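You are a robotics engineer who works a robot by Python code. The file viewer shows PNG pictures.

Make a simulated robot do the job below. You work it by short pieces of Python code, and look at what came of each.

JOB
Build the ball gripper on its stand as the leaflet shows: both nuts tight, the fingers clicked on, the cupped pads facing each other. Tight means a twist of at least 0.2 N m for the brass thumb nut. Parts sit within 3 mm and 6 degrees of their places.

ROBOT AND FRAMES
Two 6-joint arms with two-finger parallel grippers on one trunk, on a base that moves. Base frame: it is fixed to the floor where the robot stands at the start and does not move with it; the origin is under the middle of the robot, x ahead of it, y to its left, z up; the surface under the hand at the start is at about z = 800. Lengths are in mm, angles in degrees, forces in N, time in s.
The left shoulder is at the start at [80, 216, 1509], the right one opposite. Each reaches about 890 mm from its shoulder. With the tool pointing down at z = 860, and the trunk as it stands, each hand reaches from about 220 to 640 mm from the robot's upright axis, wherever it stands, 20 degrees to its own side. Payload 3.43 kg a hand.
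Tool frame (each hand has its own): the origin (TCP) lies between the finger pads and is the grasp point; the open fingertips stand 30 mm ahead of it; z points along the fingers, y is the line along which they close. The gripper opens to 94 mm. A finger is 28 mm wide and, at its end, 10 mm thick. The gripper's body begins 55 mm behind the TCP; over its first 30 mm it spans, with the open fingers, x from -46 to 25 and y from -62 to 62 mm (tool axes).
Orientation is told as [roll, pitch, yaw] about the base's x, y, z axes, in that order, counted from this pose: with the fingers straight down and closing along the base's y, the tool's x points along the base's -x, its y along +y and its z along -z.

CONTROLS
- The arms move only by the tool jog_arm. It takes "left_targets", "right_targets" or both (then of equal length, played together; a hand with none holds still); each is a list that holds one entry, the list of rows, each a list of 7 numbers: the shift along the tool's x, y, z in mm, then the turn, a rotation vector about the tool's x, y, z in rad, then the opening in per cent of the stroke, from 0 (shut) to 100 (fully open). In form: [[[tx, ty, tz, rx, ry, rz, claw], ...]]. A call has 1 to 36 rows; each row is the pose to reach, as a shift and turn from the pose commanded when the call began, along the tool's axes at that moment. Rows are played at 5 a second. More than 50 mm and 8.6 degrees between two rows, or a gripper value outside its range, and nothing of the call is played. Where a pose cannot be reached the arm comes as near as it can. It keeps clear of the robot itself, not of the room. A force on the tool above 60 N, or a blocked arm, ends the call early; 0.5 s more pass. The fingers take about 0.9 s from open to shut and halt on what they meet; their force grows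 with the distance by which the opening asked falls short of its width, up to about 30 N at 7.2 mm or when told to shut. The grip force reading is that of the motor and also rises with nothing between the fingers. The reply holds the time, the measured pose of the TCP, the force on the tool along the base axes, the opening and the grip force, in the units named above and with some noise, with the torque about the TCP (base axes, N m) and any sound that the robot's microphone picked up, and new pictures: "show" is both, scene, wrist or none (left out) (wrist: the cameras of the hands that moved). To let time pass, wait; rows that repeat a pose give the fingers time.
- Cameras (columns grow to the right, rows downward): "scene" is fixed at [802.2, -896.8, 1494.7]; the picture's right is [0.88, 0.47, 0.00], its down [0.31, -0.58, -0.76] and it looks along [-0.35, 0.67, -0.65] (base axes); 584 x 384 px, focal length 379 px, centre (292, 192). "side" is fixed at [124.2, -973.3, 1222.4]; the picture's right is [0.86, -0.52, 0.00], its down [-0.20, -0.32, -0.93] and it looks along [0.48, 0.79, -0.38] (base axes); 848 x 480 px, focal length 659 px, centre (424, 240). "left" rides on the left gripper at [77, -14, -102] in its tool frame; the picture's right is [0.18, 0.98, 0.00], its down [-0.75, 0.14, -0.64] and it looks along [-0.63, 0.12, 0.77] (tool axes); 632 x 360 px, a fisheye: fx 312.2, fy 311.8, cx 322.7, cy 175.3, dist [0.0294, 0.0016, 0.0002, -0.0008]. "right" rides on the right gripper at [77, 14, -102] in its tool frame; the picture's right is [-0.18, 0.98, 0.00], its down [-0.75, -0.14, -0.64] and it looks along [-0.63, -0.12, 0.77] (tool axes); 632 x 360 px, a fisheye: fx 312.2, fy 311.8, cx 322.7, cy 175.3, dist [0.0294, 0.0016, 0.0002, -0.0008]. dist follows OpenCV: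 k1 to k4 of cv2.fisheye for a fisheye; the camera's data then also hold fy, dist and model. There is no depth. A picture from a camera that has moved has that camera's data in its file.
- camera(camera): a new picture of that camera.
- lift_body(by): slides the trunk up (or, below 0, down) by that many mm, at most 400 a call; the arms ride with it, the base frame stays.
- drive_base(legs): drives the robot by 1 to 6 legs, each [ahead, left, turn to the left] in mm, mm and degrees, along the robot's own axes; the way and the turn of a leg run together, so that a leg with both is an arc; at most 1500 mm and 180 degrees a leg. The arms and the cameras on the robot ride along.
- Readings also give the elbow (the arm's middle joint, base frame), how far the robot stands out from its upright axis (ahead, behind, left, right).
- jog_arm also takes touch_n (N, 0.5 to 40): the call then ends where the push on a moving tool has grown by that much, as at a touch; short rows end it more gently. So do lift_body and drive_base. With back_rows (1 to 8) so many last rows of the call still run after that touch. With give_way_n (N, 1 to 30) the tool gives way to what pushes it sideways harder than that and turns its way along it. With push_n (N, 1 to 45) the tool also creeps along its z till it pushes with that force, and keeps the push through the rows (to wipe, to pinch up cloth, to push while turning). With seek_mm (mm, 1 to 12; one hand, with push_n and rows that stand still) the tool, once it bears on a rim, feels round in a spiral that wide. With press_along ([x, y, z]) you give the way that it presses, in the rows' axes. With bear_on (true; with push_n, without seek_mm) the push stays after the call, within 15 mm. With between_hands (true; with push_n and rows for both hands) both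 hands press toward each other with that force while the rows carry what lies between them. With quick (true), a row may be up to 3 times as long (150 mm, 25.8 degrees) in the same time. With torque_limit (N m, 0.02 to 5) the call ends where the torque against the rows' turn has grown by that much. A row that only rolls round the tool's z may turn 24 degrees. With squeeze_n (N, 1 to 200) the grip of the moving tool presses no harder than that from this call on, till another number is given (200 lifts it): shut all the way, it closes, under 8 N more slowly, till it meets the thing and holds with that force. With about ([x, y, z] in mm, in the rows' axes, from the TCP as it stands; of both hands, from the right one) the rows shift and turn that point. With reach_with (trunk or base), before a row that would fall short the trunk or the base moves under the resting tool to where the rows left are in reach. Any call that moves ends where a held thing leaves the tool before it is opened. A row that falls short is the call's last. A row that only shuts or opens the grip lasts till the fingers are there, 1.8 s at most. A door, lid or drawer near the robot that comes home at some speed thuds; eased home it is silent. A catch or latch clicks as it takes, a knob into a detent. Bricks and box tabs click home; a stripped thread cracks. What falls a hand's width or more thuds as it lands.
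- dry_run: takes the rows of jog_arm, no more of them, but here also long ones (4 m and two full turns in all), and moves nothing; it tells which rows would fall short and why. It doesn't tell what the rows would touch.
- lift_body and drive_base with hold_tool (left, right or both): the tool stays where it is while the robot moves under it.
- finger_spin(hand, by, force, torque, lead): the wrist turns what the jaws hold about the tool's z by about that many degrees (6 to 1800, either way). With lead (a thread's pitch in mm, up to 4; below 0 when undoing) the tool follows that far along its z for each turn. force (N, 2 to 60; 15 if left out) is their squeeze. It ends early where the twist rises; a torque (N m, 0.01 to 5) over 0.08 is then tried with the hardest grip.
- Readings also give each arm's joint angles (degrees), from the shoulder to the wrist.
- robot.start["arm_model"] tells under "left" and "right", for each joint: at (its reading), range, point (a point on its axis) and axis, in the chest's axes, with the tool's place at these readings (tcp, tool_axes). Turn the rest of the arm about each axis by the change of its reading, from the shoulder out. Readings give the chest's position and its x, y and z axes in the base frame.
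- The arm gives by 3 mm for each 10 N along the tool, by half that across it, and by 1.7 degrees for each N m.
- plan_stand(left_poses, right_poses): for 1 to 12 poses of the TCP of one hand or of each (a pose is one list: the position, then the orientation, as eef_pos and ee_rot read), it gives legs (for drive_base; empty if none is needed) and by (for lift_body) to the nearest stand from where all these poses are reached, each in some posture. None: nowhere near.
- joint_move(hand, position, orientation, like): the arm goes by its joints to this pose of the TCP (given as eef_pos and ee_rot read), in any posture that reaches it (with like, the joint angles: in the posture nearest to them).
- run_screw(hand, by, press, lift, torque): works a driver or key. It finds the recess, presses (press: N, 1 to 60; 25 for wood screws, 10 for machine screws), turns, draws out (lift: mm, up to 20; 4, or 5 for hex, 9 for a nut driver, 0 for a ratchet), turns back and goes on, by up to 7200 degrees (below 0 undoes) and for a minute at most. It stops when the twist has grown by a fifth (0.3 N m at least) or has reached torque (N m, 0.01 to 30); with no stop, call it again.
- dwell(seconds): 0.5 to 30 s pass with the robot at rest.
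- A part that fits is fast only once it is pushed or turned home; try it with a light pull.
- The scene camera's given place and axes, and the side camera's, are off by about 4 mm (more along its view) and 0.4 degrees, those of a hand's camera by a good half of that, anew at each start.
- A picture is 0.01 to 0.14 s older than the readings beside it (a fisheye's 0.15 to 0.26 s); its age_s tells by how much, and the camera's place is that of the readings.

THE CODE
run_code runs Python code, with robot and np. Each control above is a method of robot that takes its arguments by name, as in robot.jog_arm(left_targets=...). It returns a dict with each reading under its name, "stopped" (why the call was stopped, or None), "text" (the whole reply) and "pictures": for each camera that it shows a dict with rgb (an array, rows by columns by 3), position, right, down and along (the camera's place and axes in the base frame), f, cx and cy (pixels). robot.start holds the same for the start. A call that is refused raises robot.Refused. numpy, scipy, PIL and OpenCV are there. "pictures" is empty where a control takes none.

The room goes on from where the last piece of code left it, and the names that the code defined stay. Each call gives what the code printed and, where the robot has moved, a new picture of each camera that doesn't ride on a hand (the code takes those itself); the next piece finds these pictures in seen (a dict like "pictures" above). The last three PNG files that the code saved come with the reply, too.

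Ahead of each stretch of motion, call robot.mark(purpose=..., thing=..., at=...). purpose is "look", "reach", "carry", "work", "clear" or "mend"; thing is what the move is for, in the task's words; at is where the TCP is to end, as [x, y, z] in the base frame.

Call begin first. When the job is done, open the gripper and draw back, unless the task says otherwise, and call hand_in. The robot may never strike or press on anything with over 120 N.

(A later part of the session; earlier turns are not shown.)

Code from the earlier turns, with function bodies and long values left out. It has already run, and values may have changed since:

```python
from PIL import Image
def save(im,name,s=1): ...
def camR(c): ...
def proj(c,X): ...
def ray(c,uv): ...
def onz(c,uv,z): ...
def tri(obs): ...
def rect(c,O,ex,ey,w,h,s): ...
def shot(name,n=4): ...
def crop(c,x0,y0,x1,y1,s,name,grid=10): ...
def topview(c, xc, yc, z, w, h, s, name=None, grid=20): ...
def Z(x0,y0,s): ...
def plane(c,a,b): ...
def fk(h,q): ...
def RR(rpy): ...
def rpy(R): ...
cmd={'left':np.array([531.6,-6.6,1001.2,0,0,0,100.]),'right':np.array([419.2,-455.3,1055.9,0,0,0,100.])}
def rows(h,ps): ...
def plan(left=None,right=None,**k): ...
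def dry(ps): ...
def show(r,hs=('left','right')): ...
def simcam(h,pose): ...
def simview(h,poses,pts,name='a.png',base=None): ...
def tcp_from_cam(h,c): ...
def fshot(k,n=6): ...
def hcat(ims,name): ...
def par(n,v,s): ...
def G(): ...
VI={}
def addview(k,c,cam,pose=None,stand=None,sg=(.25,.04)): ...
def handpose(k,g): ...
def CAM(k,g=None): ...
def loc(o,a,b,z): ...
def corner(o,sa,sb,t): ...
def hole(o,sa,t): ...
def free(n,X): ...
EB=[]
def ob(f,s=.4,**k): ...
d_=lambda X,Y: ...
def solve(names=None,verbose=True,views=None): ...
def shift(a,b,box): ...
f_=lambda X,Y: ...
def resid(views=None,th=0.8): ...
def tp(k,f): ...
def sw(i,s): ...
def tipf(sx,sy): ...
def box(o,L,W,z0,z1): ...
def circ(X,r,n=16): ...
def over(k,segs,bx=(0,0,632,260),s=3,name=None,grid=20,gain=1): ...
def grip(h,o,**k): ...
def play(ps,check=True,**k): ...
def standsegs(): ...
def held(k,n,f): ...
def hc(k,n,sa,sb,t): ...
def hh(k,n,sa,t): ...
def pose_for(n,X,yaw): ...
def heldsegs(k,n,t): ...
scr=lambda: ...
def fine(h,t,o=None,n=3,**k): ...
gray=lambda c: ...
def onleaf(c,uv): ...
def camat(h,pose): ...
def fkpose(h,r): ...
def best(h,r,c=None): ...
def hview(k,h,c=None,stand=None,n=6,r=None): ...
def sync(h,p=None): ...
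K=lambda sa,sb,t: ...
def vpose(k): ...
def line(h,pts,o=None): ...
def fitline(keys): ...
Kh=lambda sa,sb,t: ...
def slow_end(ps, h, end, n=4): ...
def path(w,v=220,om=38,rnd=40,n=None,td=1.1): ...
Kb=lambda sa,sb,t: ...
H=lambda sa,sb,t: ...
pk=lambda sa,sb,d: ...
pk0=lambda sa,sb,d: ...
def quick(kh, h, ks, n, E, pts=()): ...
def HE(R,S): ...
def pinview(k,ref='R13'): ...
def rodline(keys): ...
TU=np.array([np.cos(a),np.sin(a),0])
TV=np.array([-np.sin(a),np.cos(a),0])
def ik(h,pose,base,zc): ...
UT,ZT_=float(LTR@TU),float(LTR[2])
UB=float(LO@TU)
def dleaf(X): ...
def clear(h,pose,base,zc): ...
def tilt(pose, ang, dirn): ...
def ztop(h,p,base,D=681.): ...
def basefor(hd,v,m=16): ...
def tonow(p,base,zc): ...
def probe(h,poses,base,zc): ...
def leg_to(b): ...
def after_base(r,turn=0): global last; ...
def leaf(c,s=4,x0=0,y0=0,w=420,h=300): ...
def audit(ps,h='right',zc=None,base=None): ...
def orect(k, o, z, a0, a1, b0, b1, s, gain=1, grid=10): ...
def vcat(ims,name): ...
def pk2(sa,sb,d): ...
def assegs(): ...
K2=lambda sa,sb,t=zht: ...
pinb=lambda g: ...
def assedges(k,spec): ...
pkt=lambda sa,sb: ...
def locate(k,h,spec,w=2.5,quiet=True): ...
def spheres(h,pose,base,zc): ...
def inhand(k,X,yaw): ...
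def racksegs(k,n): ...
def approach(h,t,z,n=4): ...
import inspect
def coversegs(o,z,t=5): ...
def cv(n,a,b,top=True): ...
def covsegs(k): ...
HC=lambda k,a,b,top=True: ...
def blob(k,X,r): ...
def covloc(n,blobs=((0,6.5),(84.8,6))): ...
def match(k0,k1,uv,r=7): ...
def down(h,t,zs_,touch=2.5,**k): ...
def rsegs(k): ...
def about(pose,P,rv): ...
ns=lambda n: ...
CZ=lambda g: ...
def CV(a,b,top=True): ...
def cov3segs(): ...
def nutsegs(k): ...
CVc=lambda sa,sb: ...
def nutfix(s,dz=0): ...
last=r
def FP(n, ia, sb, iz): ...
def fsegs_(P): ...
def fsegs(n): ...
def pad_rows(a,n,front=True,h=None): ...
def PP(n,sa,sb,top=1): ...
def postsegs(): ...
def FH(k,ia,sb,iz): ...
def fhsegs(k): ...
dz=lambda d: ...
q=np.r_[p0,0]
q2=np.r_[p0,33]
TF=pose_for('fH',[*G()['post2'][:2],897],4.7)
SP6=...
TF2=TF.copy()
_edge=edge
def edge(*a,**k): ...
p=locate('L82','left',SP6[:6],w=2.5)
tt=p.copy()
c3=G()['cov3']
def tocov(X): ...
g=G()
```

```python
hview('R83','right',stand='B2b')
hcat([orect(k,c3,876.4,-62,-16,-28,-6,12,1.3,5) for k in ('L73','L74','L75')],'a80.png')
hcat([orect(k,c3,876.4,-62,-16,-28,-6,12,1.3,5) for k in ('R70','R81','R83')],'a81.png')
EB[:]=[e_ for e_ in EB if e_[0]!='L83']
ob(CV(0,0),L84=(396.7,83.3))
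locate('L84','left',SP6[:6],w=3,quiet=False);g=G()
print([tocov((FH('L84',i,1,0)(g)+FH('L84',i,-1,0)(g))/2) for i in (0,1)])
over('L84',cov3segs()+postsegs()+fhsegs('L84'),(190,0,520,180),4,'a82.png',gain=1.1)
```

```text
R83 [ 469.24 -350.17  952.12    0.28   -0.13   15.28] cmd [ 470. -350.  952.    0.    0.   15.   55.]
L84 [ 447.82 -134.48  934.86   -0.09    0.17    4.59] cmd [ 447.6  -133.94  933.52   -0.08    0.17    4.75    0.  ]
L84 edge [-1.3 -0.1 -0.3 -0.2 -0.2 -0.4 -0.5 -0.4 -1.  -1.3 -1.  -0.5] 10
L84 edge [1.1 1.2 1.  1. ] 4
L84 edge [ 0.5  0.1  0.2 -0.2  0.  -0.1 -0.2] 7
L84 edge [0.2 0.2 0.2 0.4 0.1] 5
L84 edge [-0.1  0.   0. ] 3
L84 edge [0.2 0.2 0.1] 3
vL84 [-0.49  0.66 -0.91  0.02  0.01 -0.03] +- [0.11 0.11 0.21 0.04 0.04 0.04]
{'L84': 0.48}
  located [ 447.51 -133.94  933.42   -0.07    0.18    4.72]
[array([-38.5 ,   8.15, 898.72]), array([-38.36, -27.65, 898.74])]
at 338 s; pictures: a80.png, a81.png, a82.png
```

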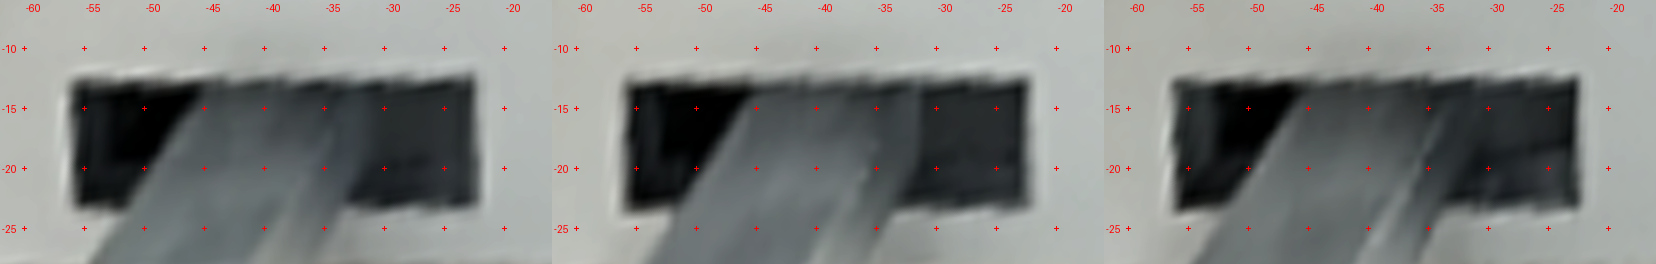

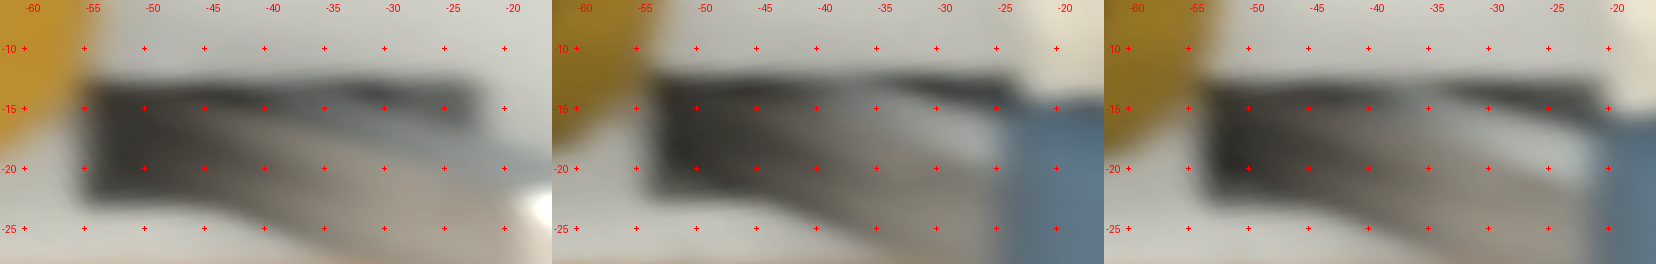

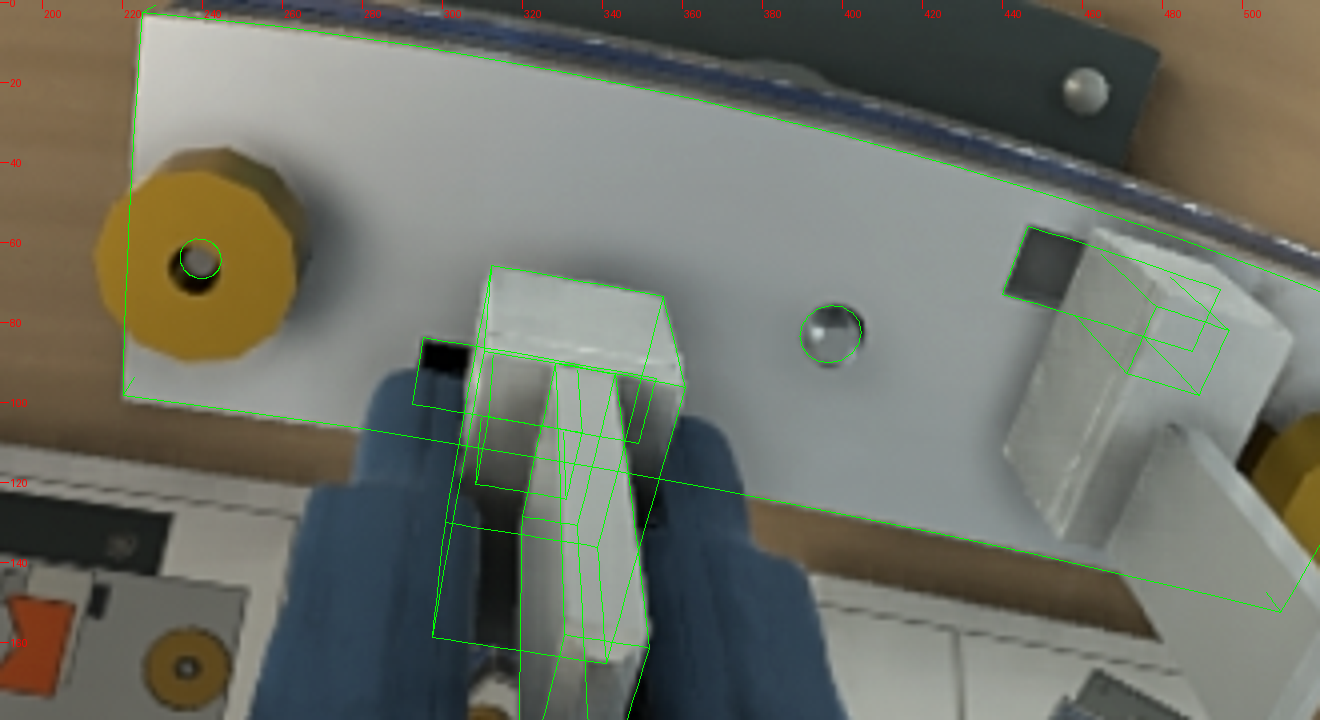

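```python
p=cmd['left'][:6].copy()
play(line('left',[p+np.array([*d,0,0,0]) for d in [(-.6,-.55,.2),(-1.05,-1.0,-.2),(-1.05,-1.0,-1.0),(-1.05,-1.0,-1.8),(-1.05,-1.0,-1.8),(-1.05,-1.0,-1.8)]]))
locate('L85','left',SP6[:6],w=3);g=G()
print([tocov((FH('L85',i,1,0)(g)+FH('L85',i,-1,0)(g))/2) for i in (0,1)])
```

```text
t 339.0 stopped: None {'left_mean force': [-0.41, -0.68, -0.54], 'right_mean force': [-0.11, -0.11, 0.11], "left joints allow a turn about the tool's z of": [190.0, -150.0]}
  left [448.1, -134.2, 932.4] [-0.1, 0.1, 4.5] F [-0.6, -0.7, -0.5] T [0.01, -0.02, -0.01] w 20.0 g 30.4
L85 [ 446.99 -134.53  933.31   -0.09    0.08    4.53] cmd [ 446.46 -134.94  931.62   -0.07    0.18    4.72    0.  ]
vL85 [-1.    0.69 -1.07  0.02  0.02 -0.03] +- [0.11 0.12 0.21 0.04 0.04 0.04]
{'L85': 0.39}
  located [ 446.16 -133.96  931.71   -0.07    0.09    4.66]
[array([-38.39,   9.44, 896.98]), array([-38.29, -26.36, 897.05])]
at 339 s; pictures: scene, side
```

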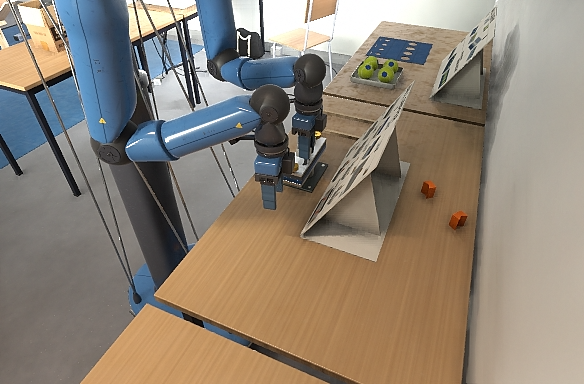

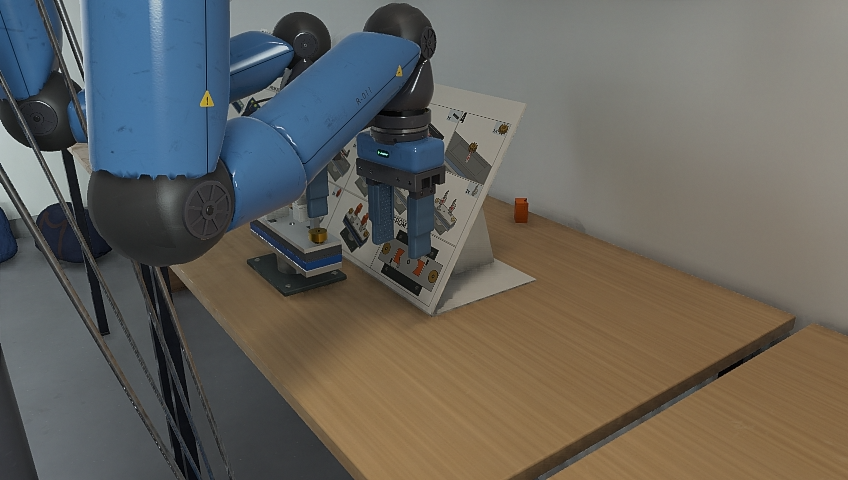

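```python
tt=cmd['left'][:6].copy();tt[0]-=.1
down('left',tt,(930.5,929,927,924.5,922,919.5,917,915,913,911.5,910),touch=8)
locate('L86','left',SP6[:6],w=3);g=G()
print([tocov((FH('L86',i,1,0)(g)+FH('L86',i,-1,0)(g))/2) for i in (0,1)])
over('L86',cov3segs()+postsegs()+fhsegs('L86'),(190,0,560,200),4,'a83.png',gain=1.1)
```

```text
t 341.8 stopped: stopped in row 11 (left hand): the force on the tool changed by as much as was asked; the commanded pose now lies on the row's line, as far along as the tool got {"left joints allow a turn about the tool's z of": [190.0, -150.0], 'heard': 'snap', 'stopped in row 11 (left hand)': "the force on the tool changed by as much as was asked; the commanded pose now lies on the row's line, as far along as the tool got"}
  left [446.9, -136.5, 915.2] [0.1, 0.1, 4.5] F [-0.9, -0.4, 1.5] T [0.05, 0.01, -0.03] w 20.0 g 29.8
L86 [ 446.15 -135.96  915.99    0.06    0.12    4.51] cmd [ 446.9 -136.5  915.2    0.1    0.1    4.5    0. ]
vL86 [-0.57  0.9  -1.29  0.02  0.01 -0.04] +- [0.1  0.11 0.19 0.04 0.04 0.04]
{'L86': 0.4}
  located [ 445.75 -135.17  914.16    0.09    0.13    4.63]
[array([-39.47,   9.97, 879.45]), array([-39.38, -25.83, 879.5 ])]
at 342 s; pictures: scene, side, a83.png
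```

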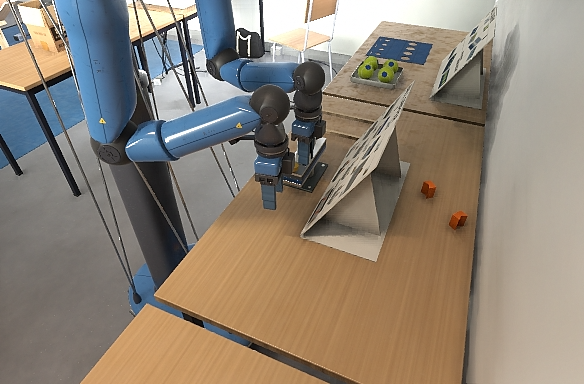

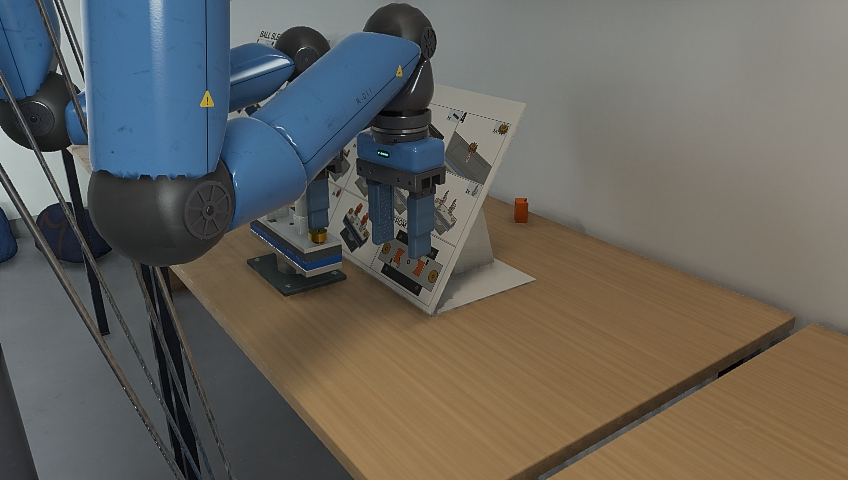

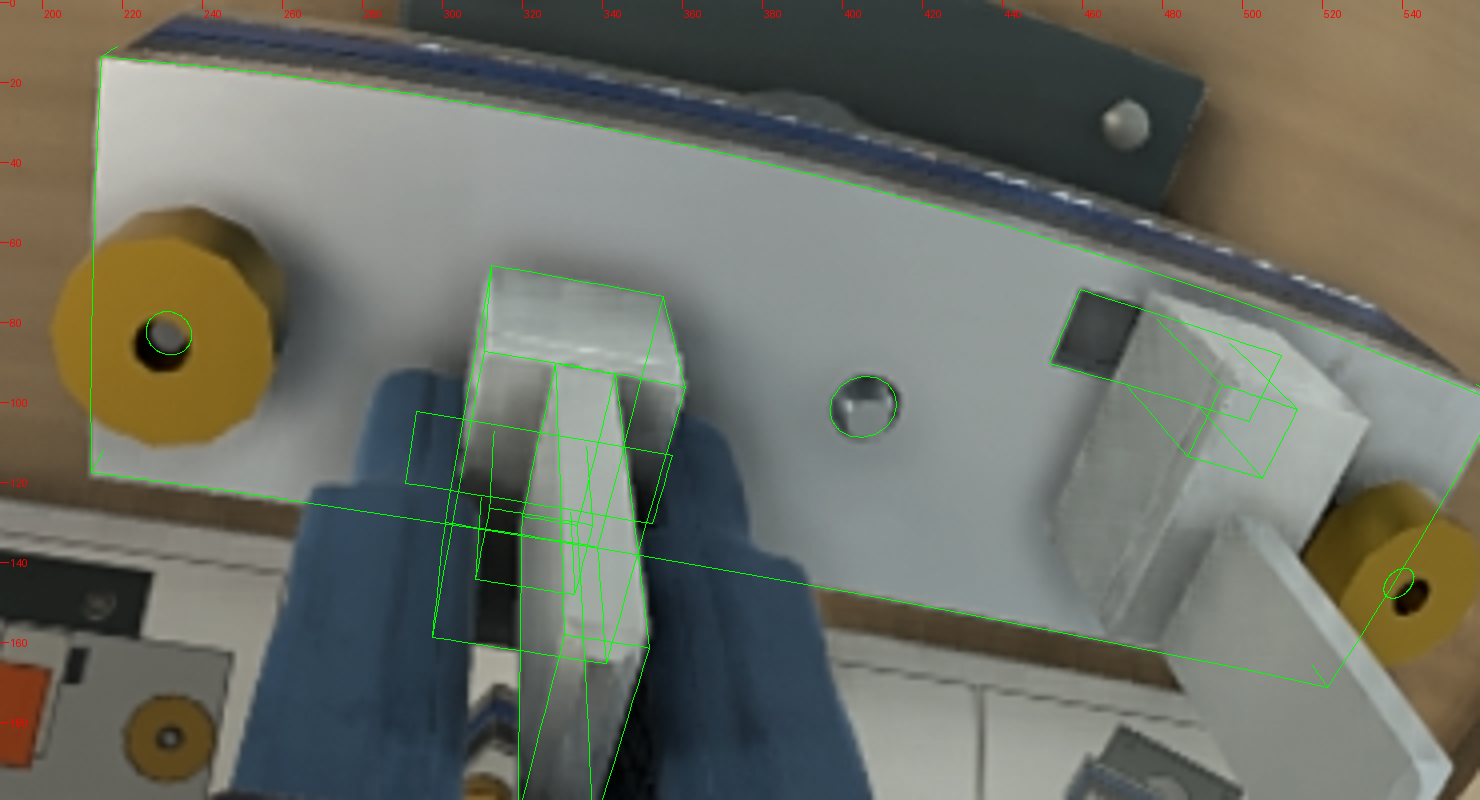

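```python
robot.mark(purpose='work',thing='second white finger',at=[445.8,-135.2,914.2])
p0=cmd['left'][:6].copy();dz=lambda d:p0+np.array([0,0,d,0,0,0])
r=play(line('left',[dz(1),dz(1.7),dz(1.7),dz(1.7),dz(1.7)]),check=False)
assert r['left_mean force'][2]<-2
robot.mark(purpose='clear',thing='second white finger',at=[380.,-140.,945.])
q=np.r_[dz(.5),0];q2=np.r_[dz(.5),33]
play({'left':np.array([q,q2,q2])},check=False)
locate('L87','left',SP6[:6],w=3)
over('L87',cov3segs(),(190,0,560,220),3,'a84.png',gain=1.1)
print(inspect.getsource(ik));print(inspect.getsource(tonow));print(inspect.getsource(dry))
print([(k,VI[k][1],VI[k][2]) for k in ('R20','R21','R22','R23')])
```

```text
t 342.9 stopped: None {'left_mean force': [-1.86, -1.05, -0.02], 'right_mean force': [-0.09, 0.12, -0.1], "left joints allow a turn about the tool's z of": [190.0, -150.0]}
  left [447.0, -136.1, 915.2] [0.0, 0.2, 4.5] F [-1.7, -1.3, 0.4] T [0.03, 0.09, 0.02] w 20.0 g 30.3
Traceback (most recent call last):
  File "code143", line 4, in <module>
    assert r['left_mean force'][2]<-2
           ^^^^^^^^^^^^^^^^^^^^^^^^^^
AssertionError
at 343 s; pictures: scene, side
```

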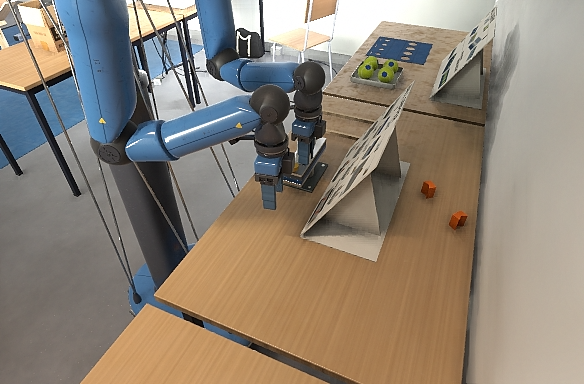

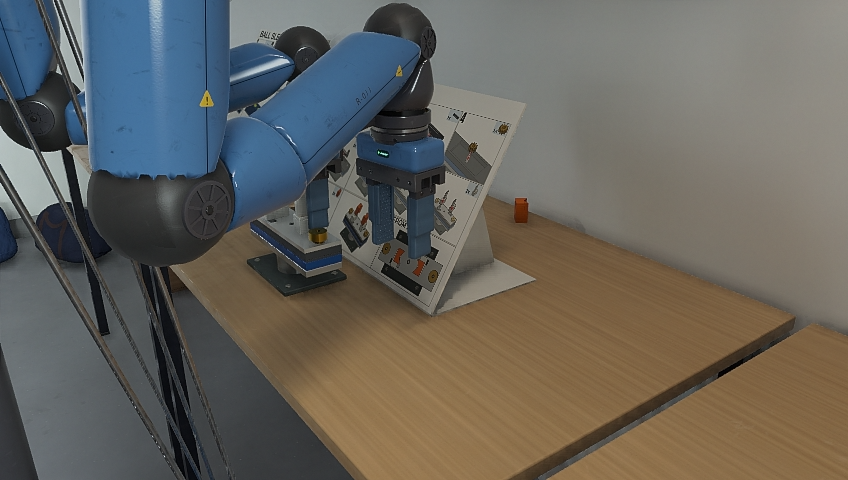

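```python
r=play(line('left',[dz(2.6),dz(3.0),dz(3.0),dz(3.0),dz(3.0)]),check=False);print(best('left',last))
assert r['left_mean force'][2]<-2
robot.mark(purpose='clear',thing='second white finger',at=[380.,-140.,945.])
q=np.r_[dz(1.7),0];q2=np.r_[dz(1.7),33]
play({'left':np.array([q,q2,q2])},check=False)
locate('L87','left',SP6[:6],w=3)
over('L87',cov3segs(),(190,0,560,220),3,'a84.png',gain=1.1)
print([(k,VI[k][1],VI[k][2]) for k in ('R20','R21','R22','R23')])
```

```text
t 344.0 stopped: None {'left_mean force': [-1.32, 1.76, -4.9], 'right_mean force': [-0.05, 0.0, -0.2], "left joints allow a turn about the tool's z of": [190.0, -150.0]}
  left [447.0, -136.3, 915.6] [0.1, 0.2, 4.5] F [-2.6, 1.6, -5.6] T [0.06, 0.08, 0.01] w 20.0 g 29.4
[ 446.79 -136.23  915.18    0.02    0.22    4.52]
t 345.1 stopped: None {'left_mean force': [-0.05, -0.1, -0.2], 'right_mean force': [-0.38, 0.26, -0.04], "left joints allow a turn about the tool's z of": [190.0, -150.0]}
  left [448.0, -136.2, 916.3] [0.0, -0.2, 4.5] F [-0.2, 0.7, -0.2] T [-0.02, -0.01, -0.02] w 31.1 g 0.1
L87 [ 448.2  -136.12  915.9     0.08   -0.2     4.48] cmd [ 445.75 -135.17  915.86    0.09    0.13    4.63   33.  ]
vL87 [-0.61 -0.05 -0.29  0.01  0.01 -0.03] +- [0.12 0.35 0.26 0.04 0.04 0.04]
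{'L87': 0.43}
  located [ 447.77 -136.27  915.07    0.1    -0.19    4.62]
[('R20', array([533.39, -49.07, 999.95,   0.07,   0.17,  28.12]), None), ('R21', array([822.93, -42.13, 917.28,   0.01,  -0.01,  15.93]), None), ('R22', array([836.7 , -39.43, 868.62,   0.03,  -0.09,   0.41]), None), ('R23', array([837.21, -37.96, 833.08,   0.07,  -0.12,   0.39]), None)]
at 345 s; pictures: scene, side, a84.png
```

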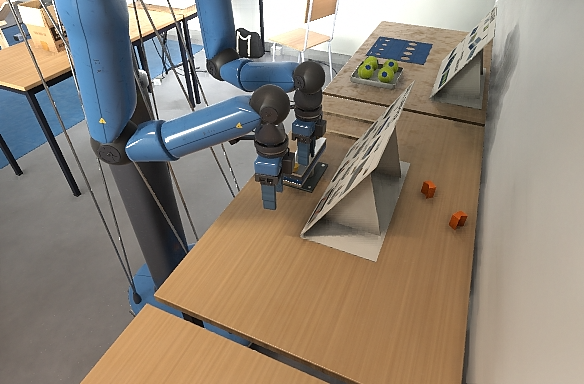

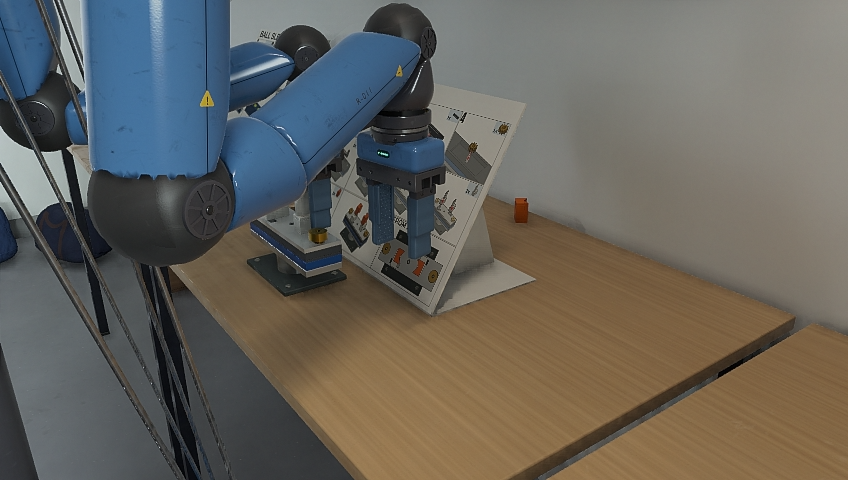

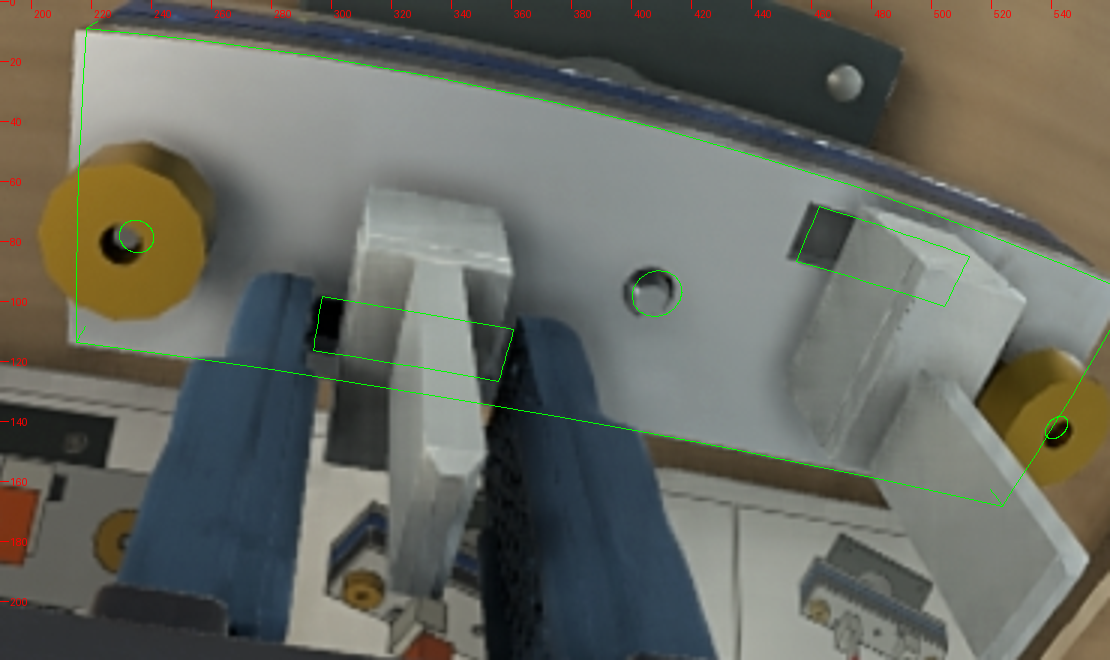

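```python
cmd['left'][1]+=1.3
addview('Sd88',fshot('side',8),'side');addview('Sc88',fshot('scene',8),'scene')
hcat([over('R21',[],(0,0,632,360),1,grid=100,gain=1.2),over('R22',[],(0,0,632,360),1,grid=100,gain=1.2)],'a85.png')
hcat([over('Sc88',[],(415,175,475,235),14,grid=10,gain=1.3),over('Sd88',[],(505,190,540,230),16,grid=10,gain=1.8)],'a86.png')
for k in ('R21','R22','R23'): print(k,proj(CAM(k),np.array([[766,-13,839],[859,-99,839.]])))
ims=[]
for k,X in (('R21',[766,-13,825]),('R21',[859,-99,825]),('R22',[859,-99,825])):
    u=proj(CAM(k),np.array([X],float))[0].astype(int);ims.append(over(k,[],(u[0]-45,max(0,u[1]-45),u[0]+45,max(0,u[1]-45)+90),6,grid=10,gain=1.3))
hcat(ims,'a87.png')
```

```text
R21 [[381.84  -3.9 ]
 [233.84 124.57]]
R22 [[353.68 -39.45]
 [224.23 171.1 ]]
R23 [[359.45 -37.76]
 [204.83 216.91]]
at 345 s; pictures: a85.png, a86.png, a87.png
```

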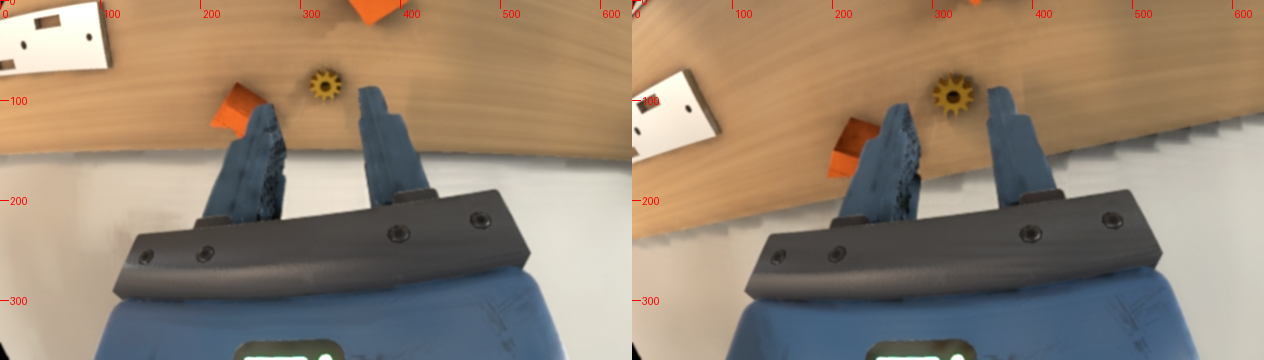

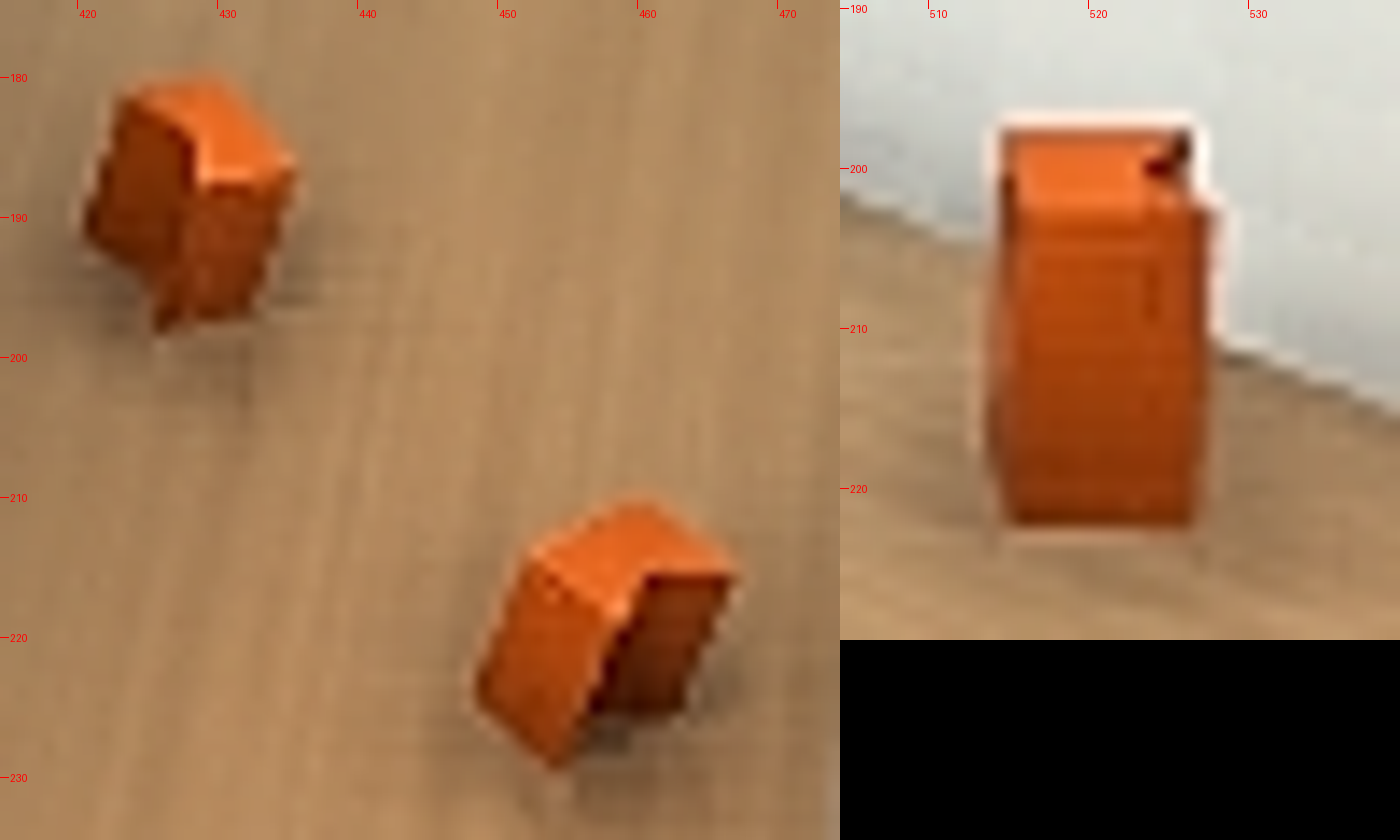

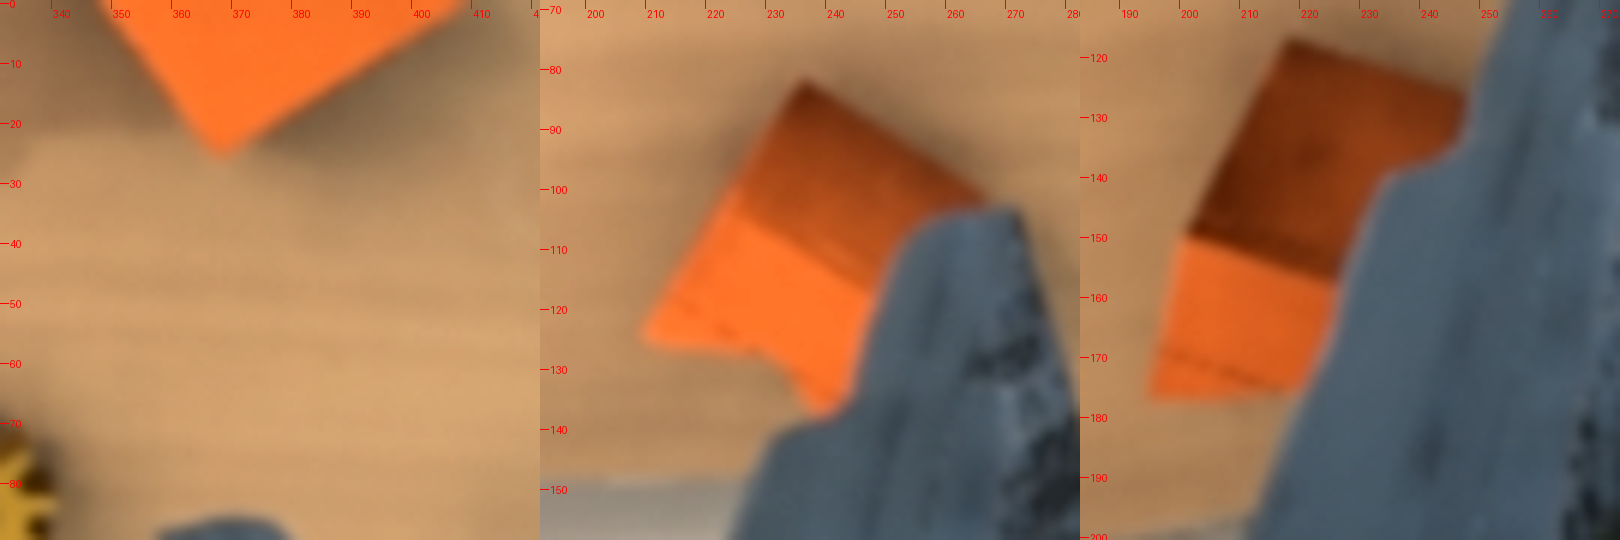

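```python
par('p1',[775,-7,-145],[10,10,20]);par('p2',[850,-93,-30],[10,10,20]);par('pd',[22,16,39],[3,3,3])
def PD(n,ia,sb,iz): return lambda g:loc(g[n],ia*g['pd'][0],sb*g['pd'][1],g['zt'][0]+iz*g['pd'][2])
def obs(n,k,L,s):
    for key,uv in L: ob(PD(n,*key),s=s,**{k:uv})
obs('p2','R21',[((0,-1,0),(236.5,81)),((0,-1,1),(223,103)),((1,-1,1),(208.7,125.3))],1)
obs('p2','R22',[((0,-1,0),(218.3,116)),((0,-1,1),(200.8,149.8)),((1,-1,1),(194.3,176.8))],1)
obs('p2','Sc88',[((0,-1,1),(451.8,214)),((0,1,1),(460,210)),((1,1,1),(467.3,215.2)),((1,-1,1),(458.7,219)),((1,-1,0),(454.3,229.7)),((0,-1,0),(448.2,224.3))],.5)
obs('p2','Sd88',[((0,-1,0),(515,222.4)),((1,-1,0),(526.7,222.4)),((1,-1,1),(527.8,202.5)),((0,1,1),(514.5,197.5)),((1,1,1),(526.3,197.6))],.6)
obs('p1','Sc88',[((0,1,1),(435.8,186.3)),((1,1,1),(428.5,187.6)),((1,-1,1),(423,181.3)),((0,-1,1),(429.7,179.7)),((0,1,0),(432.3,197)),((1,1,0),(425.4,198.4)),((1,-1,0),(420.3,191.3))],.5)
obs('p1','R21',[((0,1,1),(368,26.5))],1)
solve(['p1','p2','pd'],views=['R21','R22','Sc88','Sd88'])
c=CAM('R21');A=onz(c,(368,26.5),840);B=onz(c,(409,0),840);C_=onz(c,(347,0),840);print(np.degrees(np.arctan2(*(A-B)[[1,0]]))-90,np.degrees(np.arctan2(*(C_-A)[[1,0]])))
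# leaflet's top view, rectified on the easel's plane
up=(UT-UB)*TU+np.array([0,0,ZT_-801.]);up/=np.linalg.norm(up)
def leaf(k,v0,v1,s0,s1,s=8,gain=1):
    im=rect(CAM(k),UB*TU+v0*TV+np.array([0,0,801.])+up*s1,-TV,-up,v0-v1,s1-s0,s);return Image.fromarray(np.clip(im*float(gain),0,255).astype(np.uint8))
vcat([leaf('R70',-200,-365,15,100,8),leaf('R78',-200,-365,15,100,8)],'a88.png')
```

```text
p1 [ 773.82   -7.88 -135.75] +- [0.55 0.61 1.78]
p2 [850.27 -94.41 -33.48] +- [0.41 0.42 1.01]
pd [21.57 14.52 37.83] +- [0.44 0.42 0.41]
{'R21': 1.16, 'R22': 0.9, 'Sc88': 0.26, 'Sd88': 0.19}
-137.16929812925554 -135.1950931486891
at 345 s; pictures: a88.png
```

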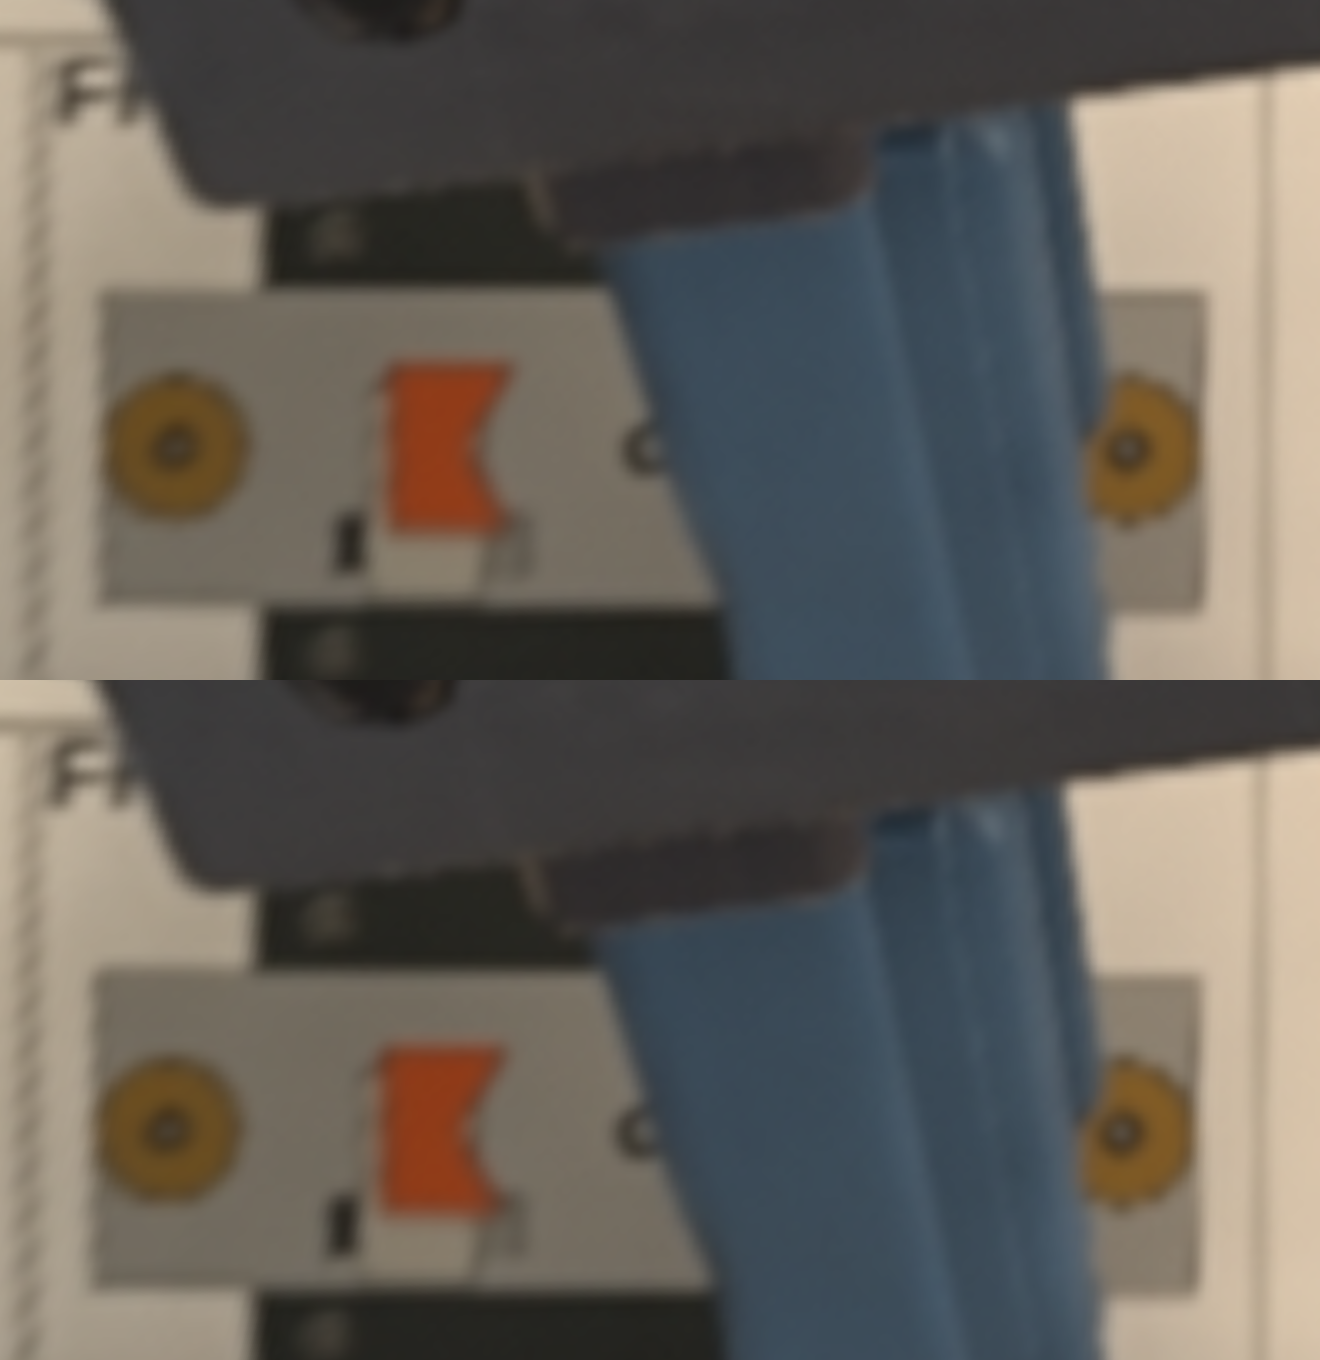

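```python
c=CAM('Sd88');print([ (onz(c,uv,803)@TU,onz(c,uv,803)@TV) for uv in [(493,258),(537,279)]])
c=CAM('Sc88');print([ (onz(c,uv,803)@TU,onz(c,uv,803)@TV) for uv in [(380.5,237),(376,261)]])
p1,p2=G()['p1'],G()['p2'];p1[2]=-136
GP1=np.r_[loc(p1,9,0,848),0,0,44,48];GP2=np.r_[loc(p2,9,0,848),0,0,p2[2],48]
BL=[np.r_[loc(c3,s*38,0,z),0,0,94.6,40] for s in (-1,1) for z in (960,1004)]
for hd in (52,56,60,64,68):
  for v in (-290,-260):
    b=np.r_[(107*TU+v*TV)[:2],hd];z2=ztop('right',GP2,b)
    out=[]
    for zc in (z2,1509):
        o=[]
        for P,tl in ((GP2,0),(GP1,0),(GP1,8)):
            Q=tilt(P,tl,20);z=min(zc,ztop('right',Q,b));o.append((int(z),int(clear('right',Q,b,z)[0])))
        out.append(o)
    print(hd,v,out,[ik('right',B_,b,z2)[0][:4].round(0).tolist() for B_ in BL[1::2]],ik('right',BL[1],b,1509)[0].round(0))
print([(j['range']) for j in robot.start['arm_model']['right']['joints']] if 'joints' in robot.start['arm_model']['right'] else robot.start['arm_model']['right'])
```

```text
[(np.float64(689.7931561301803), np.float64(-274.14374507383616)), (np.float64(691.5043805297216), np.float64(-369.54315390133365))]
[(np.float64(682.9929945677214), np.float64(-289.3708309771482)), (np.float64(690.8964119013937), np.float64(-367.2925849457368))]
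52 -290 [[(1429, 24), (1429, -26), (1429, 3)], [(1429, 24), (1472, 6), (1432, 7)]] [[-17.0, -15.0, 137.0, -122.0], [-24.0, -4.0, 127.0, -123.0]] [ -17.  -19.  126. -106.  -25.]
52 -260 [[(1444, 28), (1444, -25), (1444, 0)], [(1444, 28), (1492, 9), (1455, 12)]] [[-14.0, -21.0, 139.0, -118.0], [-22.0, -9.0, 129.0, -120.0]] [ -14.  -24.  129. -105.  -29.]
56 -290 [[(1445, 29), (1445, -23), (1445, 4)], [(1445, 29), (1488, 9), (1451, 12)]] [[-13.0, -19.0, 137.0, -118.0], [-20.0, -7.0, 127.0, -120.0]] [ -13.  -22.  128. -106.  -25.]
56 -260 [[(1458, 32), (1458, -23), (1458, 0)], [(1458, 32), (1506, 11), (1471, 15)]] [[-9.0, -25.0, 139.0, -114.0], [-18.0, -13.0, 130.0, -117.0]] [  -9.  -27.  131. -104.  -29.]
60 -290 [[(1458, 33), (1458, -21), (1458, 4)], [(1458, 33), (1502, 11), (1467, 15)]] [[-8.0, -23.0, 137.0, -115.0], [-16.0, -11.0, 128.0, -117.0]] [  -8.  -25.  129. -105.  -26.]
60 -260 [[(1470, 36), (1470, -21), (1470, 1)], [(1470, 36), (1509, 3), (1485, 18)]] [[-4.0, -28.0, 139.0, -110.0], [-13.0, -16.0, 130.0, -114.0]] [  -4.  -30.  132. -103.  -31.]
64 -290 [[(1469, 36), (1469, -20), (1469, 4)], [(1469, 36), (1509, 7), (1480, 18)]] [[-3.0, -26.0, 138.0, -111.0], [-11.0, -14.0, 129.0, -115.0]] [  -3.  -28.  131. -103.  -27.]
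64 -260 [[(1479, 39), (1479, -20), (1479, 1)], [(1479, 39), (1509, -2), (1497, 21)]] [[2.0, -32.0, 139.0, -107.0], [-9.0, -19.0, 131.0, -112.0]] [   2.  -32.  134. -101.  -32.]
68 -290 [[(1477, 39), (1477, -18), (1477, 3)], [(1477, 39), (1509, 0), (1492, 20)]] [[3.0, -29.0, 138.0, -108.0], [-6.0, -17.0, 130.0, -113.0]] [   3.  -30.  133. -102.  -29.]
68 -260 [[(1486, 41), (1486, -19), (1486, 0)], [(1486, 41), (1509, -7), (1508, 23)]] [[9.0, -35.0, 139.0, -104.0], [-4.0, -22.0, 132.0, -110.0]] [   9.  -35.  135. -100.  -35.]
{'at': [35.28, 11.91, 0.0, 102.64, 0.0, -114.55, -35.28], 'range': [[-107.0, 107.0], [-66.0, 124.0], [0.0, 0.0], [2.0, 147.0], [-164.0, 164.0], [-115.0, 115.0], [-172.0, 172.0]], 'point': [[79.6, -215.5, 102.1], [79.7, -215.5, 0.2], [98.0, -228.5, -106.1], [170.4, -279.6, -346.7], [258.4, -341.9, -338.1], [418.7, -455.3, -248.3], [418.7, -455.4, -318.3]], 'axis': [[0.0002, -0.0001, -1.0], [-0.5776, -0.8163, 0.0], [0.0, 0.0, 0.0], [-0.5776, -0.8163, 0.0], [0.7424, -0.5253, 0.4158], [-0.5776, -0.8163, 0.0], [0.0002, -0.0002, -1.0]], 'slides': [False, False, False, False, False, False, False], 'tcp': [418.8, -455.4, -453.3], 'tool_axes': [[-1.0, 0.0, -0.0002], [0.0, 1.0, -0.0002], [0.0002, -0.0002, -1.0]]}
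at 345 s; pictures: none, as the robot has not moved
```

```python
GP1=np.r_[loc(p1,3,0,853),0,0,44,48];GP2=np.r_[loc(p2,5,0,852),0,0,p2[2],48]
for hd in (54,58,62):
  for v in (-288,-265):
    b=np.r_[(103*TU+v*TV)[:2],hd];z2=ztop('right',GP2,b,680);z1=ztop('right',GP1,b,680)
    print(hd,v,b.round(0),'pad2',int(z2),int(clear('right',GP2,b,z2)[0]),'pad1',int(z1),int(clear('right',GP1,b,z1)[0]))
    for zc in (z2,z1):
        for s in (-1,1):
            P=[np.r_[loc(c3,s*42,0,z),0,0,94.6,40] for z in (1012,985,962)]
            print('    ',int(zc),s,ik('right',P[0],b,zc)[0].round(0),probe('right',P,b,zc))
```

```text
54 -288 [ 126. -279.   54.] pad2 1438 25 pad1 1473 9
     1438 -1 [ -14.  -17.  139. -122.  -27.] right hand would fall short: row 1 (row 1: joint 5 at its end (1 is at the shoulder); short by 32.0 mm and 22.0 degrees; another posture of the arm reaches the last pose;
     1438 1 [ -21.   -4.  127. -123.  -20.] right hand would fall short: row 1, 2 (row 1: joint 5 at its end (1 is at the shoulder); short by 59.0 mm and 28.0 degrees; another posture of the arm reaches the last po
     1473 -1 [ -14.  -20.  134. -114.  -27.] every row is in reach
     1473 1 [ -21.   -7.  123. -116.  -20.] every row is in reach
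54 -265 [ 124. -256.   54.] pad2 1449 28 pad1 1488 12
     1449 -1 [ -11.  -22.  140. -118.  -30.] right hand would fall short: row 1 (row 1: joint 5 at its end (1 is at the shoulder); short by 16.0 mm and 11.0 degrees; another posture of the arm reaches the last pose;
     1449 1 [ -19.   -9.  129. -121.  -21.] right hand would fall short: row 1 (row 1: joint 5 at its end (1 is at the shoulder); short by 36.0 mm and 22.0 degrees; another posture of the arm reaches the last pose;
     1488 -1 [ -11.  -24.  134. -110.  -30.] every row is in reach
     1488 1 [ -19.  -11.  124. -113.  -21.] every row is in reach
58 -288 [ 126. -279.   58.] pad2 1452 30 pad1 1489 12
     1452 -1 [  -9.  -21.  139. -118.  -28.] right hand would fall short: row 1 (row 1: joint 5 at its end (1 is at the shoulder); short by 11.0 mm and 8.0 degrees; another posture of the arm reaches the last pose; 
     1452 1 [ -17.   -8.  128. -120.  -20.] right hand would fall short: row 1 (row 1: joint 5 at its end (1 is at the shoulder); short by 32.0 mm and 20.0 degrees; another posture of the arm reaches the last pose;
     1489 -1 [  -9.  -23.  133. -110.  -28.] every row is in reach
     1489 1 [ -17.  -10.  123. -113.  -20.] every row is in reach
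58 -265 [ 124. -256.   58.] pad2 1462 32 pad1 1503 14
     1462 -1 [  -6.  -25.  140. -114.  -31.] every row is in reach
     1462 1 [ -15.  -12.  130. -118.  -21.] right hand would fall short: row 1 (row 1: joint 5 at its end (1 is at the shoulder); short by 10.0 mm and 8.0 degrees; another posture of the arm reaches the last pose; 
     1503 -1 [  -6.  -27.  133. -106.  -31.] every row is in reach
     1503 1 [ -15.  -14.  124. -110.  -21.] every row is in reach
62 -288 [ 126. -279.   62.] pad2 1464 33 pad1 1502 15
     1464 -1 [  -4.  -25.  139. -114.  -29.] every row is in reach
     1464 1 [ -13.  -11.  129. -118.  -20.] right hand would fall short: row 1 (row 1: joint 5 at its end (1 is at the shoulder); short by 9.0 mm and 7.0 degrees; another posture of the arm reaches the last pose; w
     1502 -1 [  -4.  -26.  133. -107.  -29.] every row is in reach
     1502 1 [ -13.  -13.  124. -110.  -20.] every row is in reach
62 -265 [ 124. -256.   62.] pad2 1473 35 pad1 1509 10
     1473 -1 [  -0.  -29.  140. -111.  -32.] every row is in reach
     1473 1 [ -11.  -15.  131. -115.  -22.] every row is in reach
     1509 -1 [  -0.  -30.  134. -104.  -32.] every row is in reach
     1509 1 [ -11.  -17.  125. -108.  -22.] every row is in reach
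at 345 s; pictures: scene, side
```

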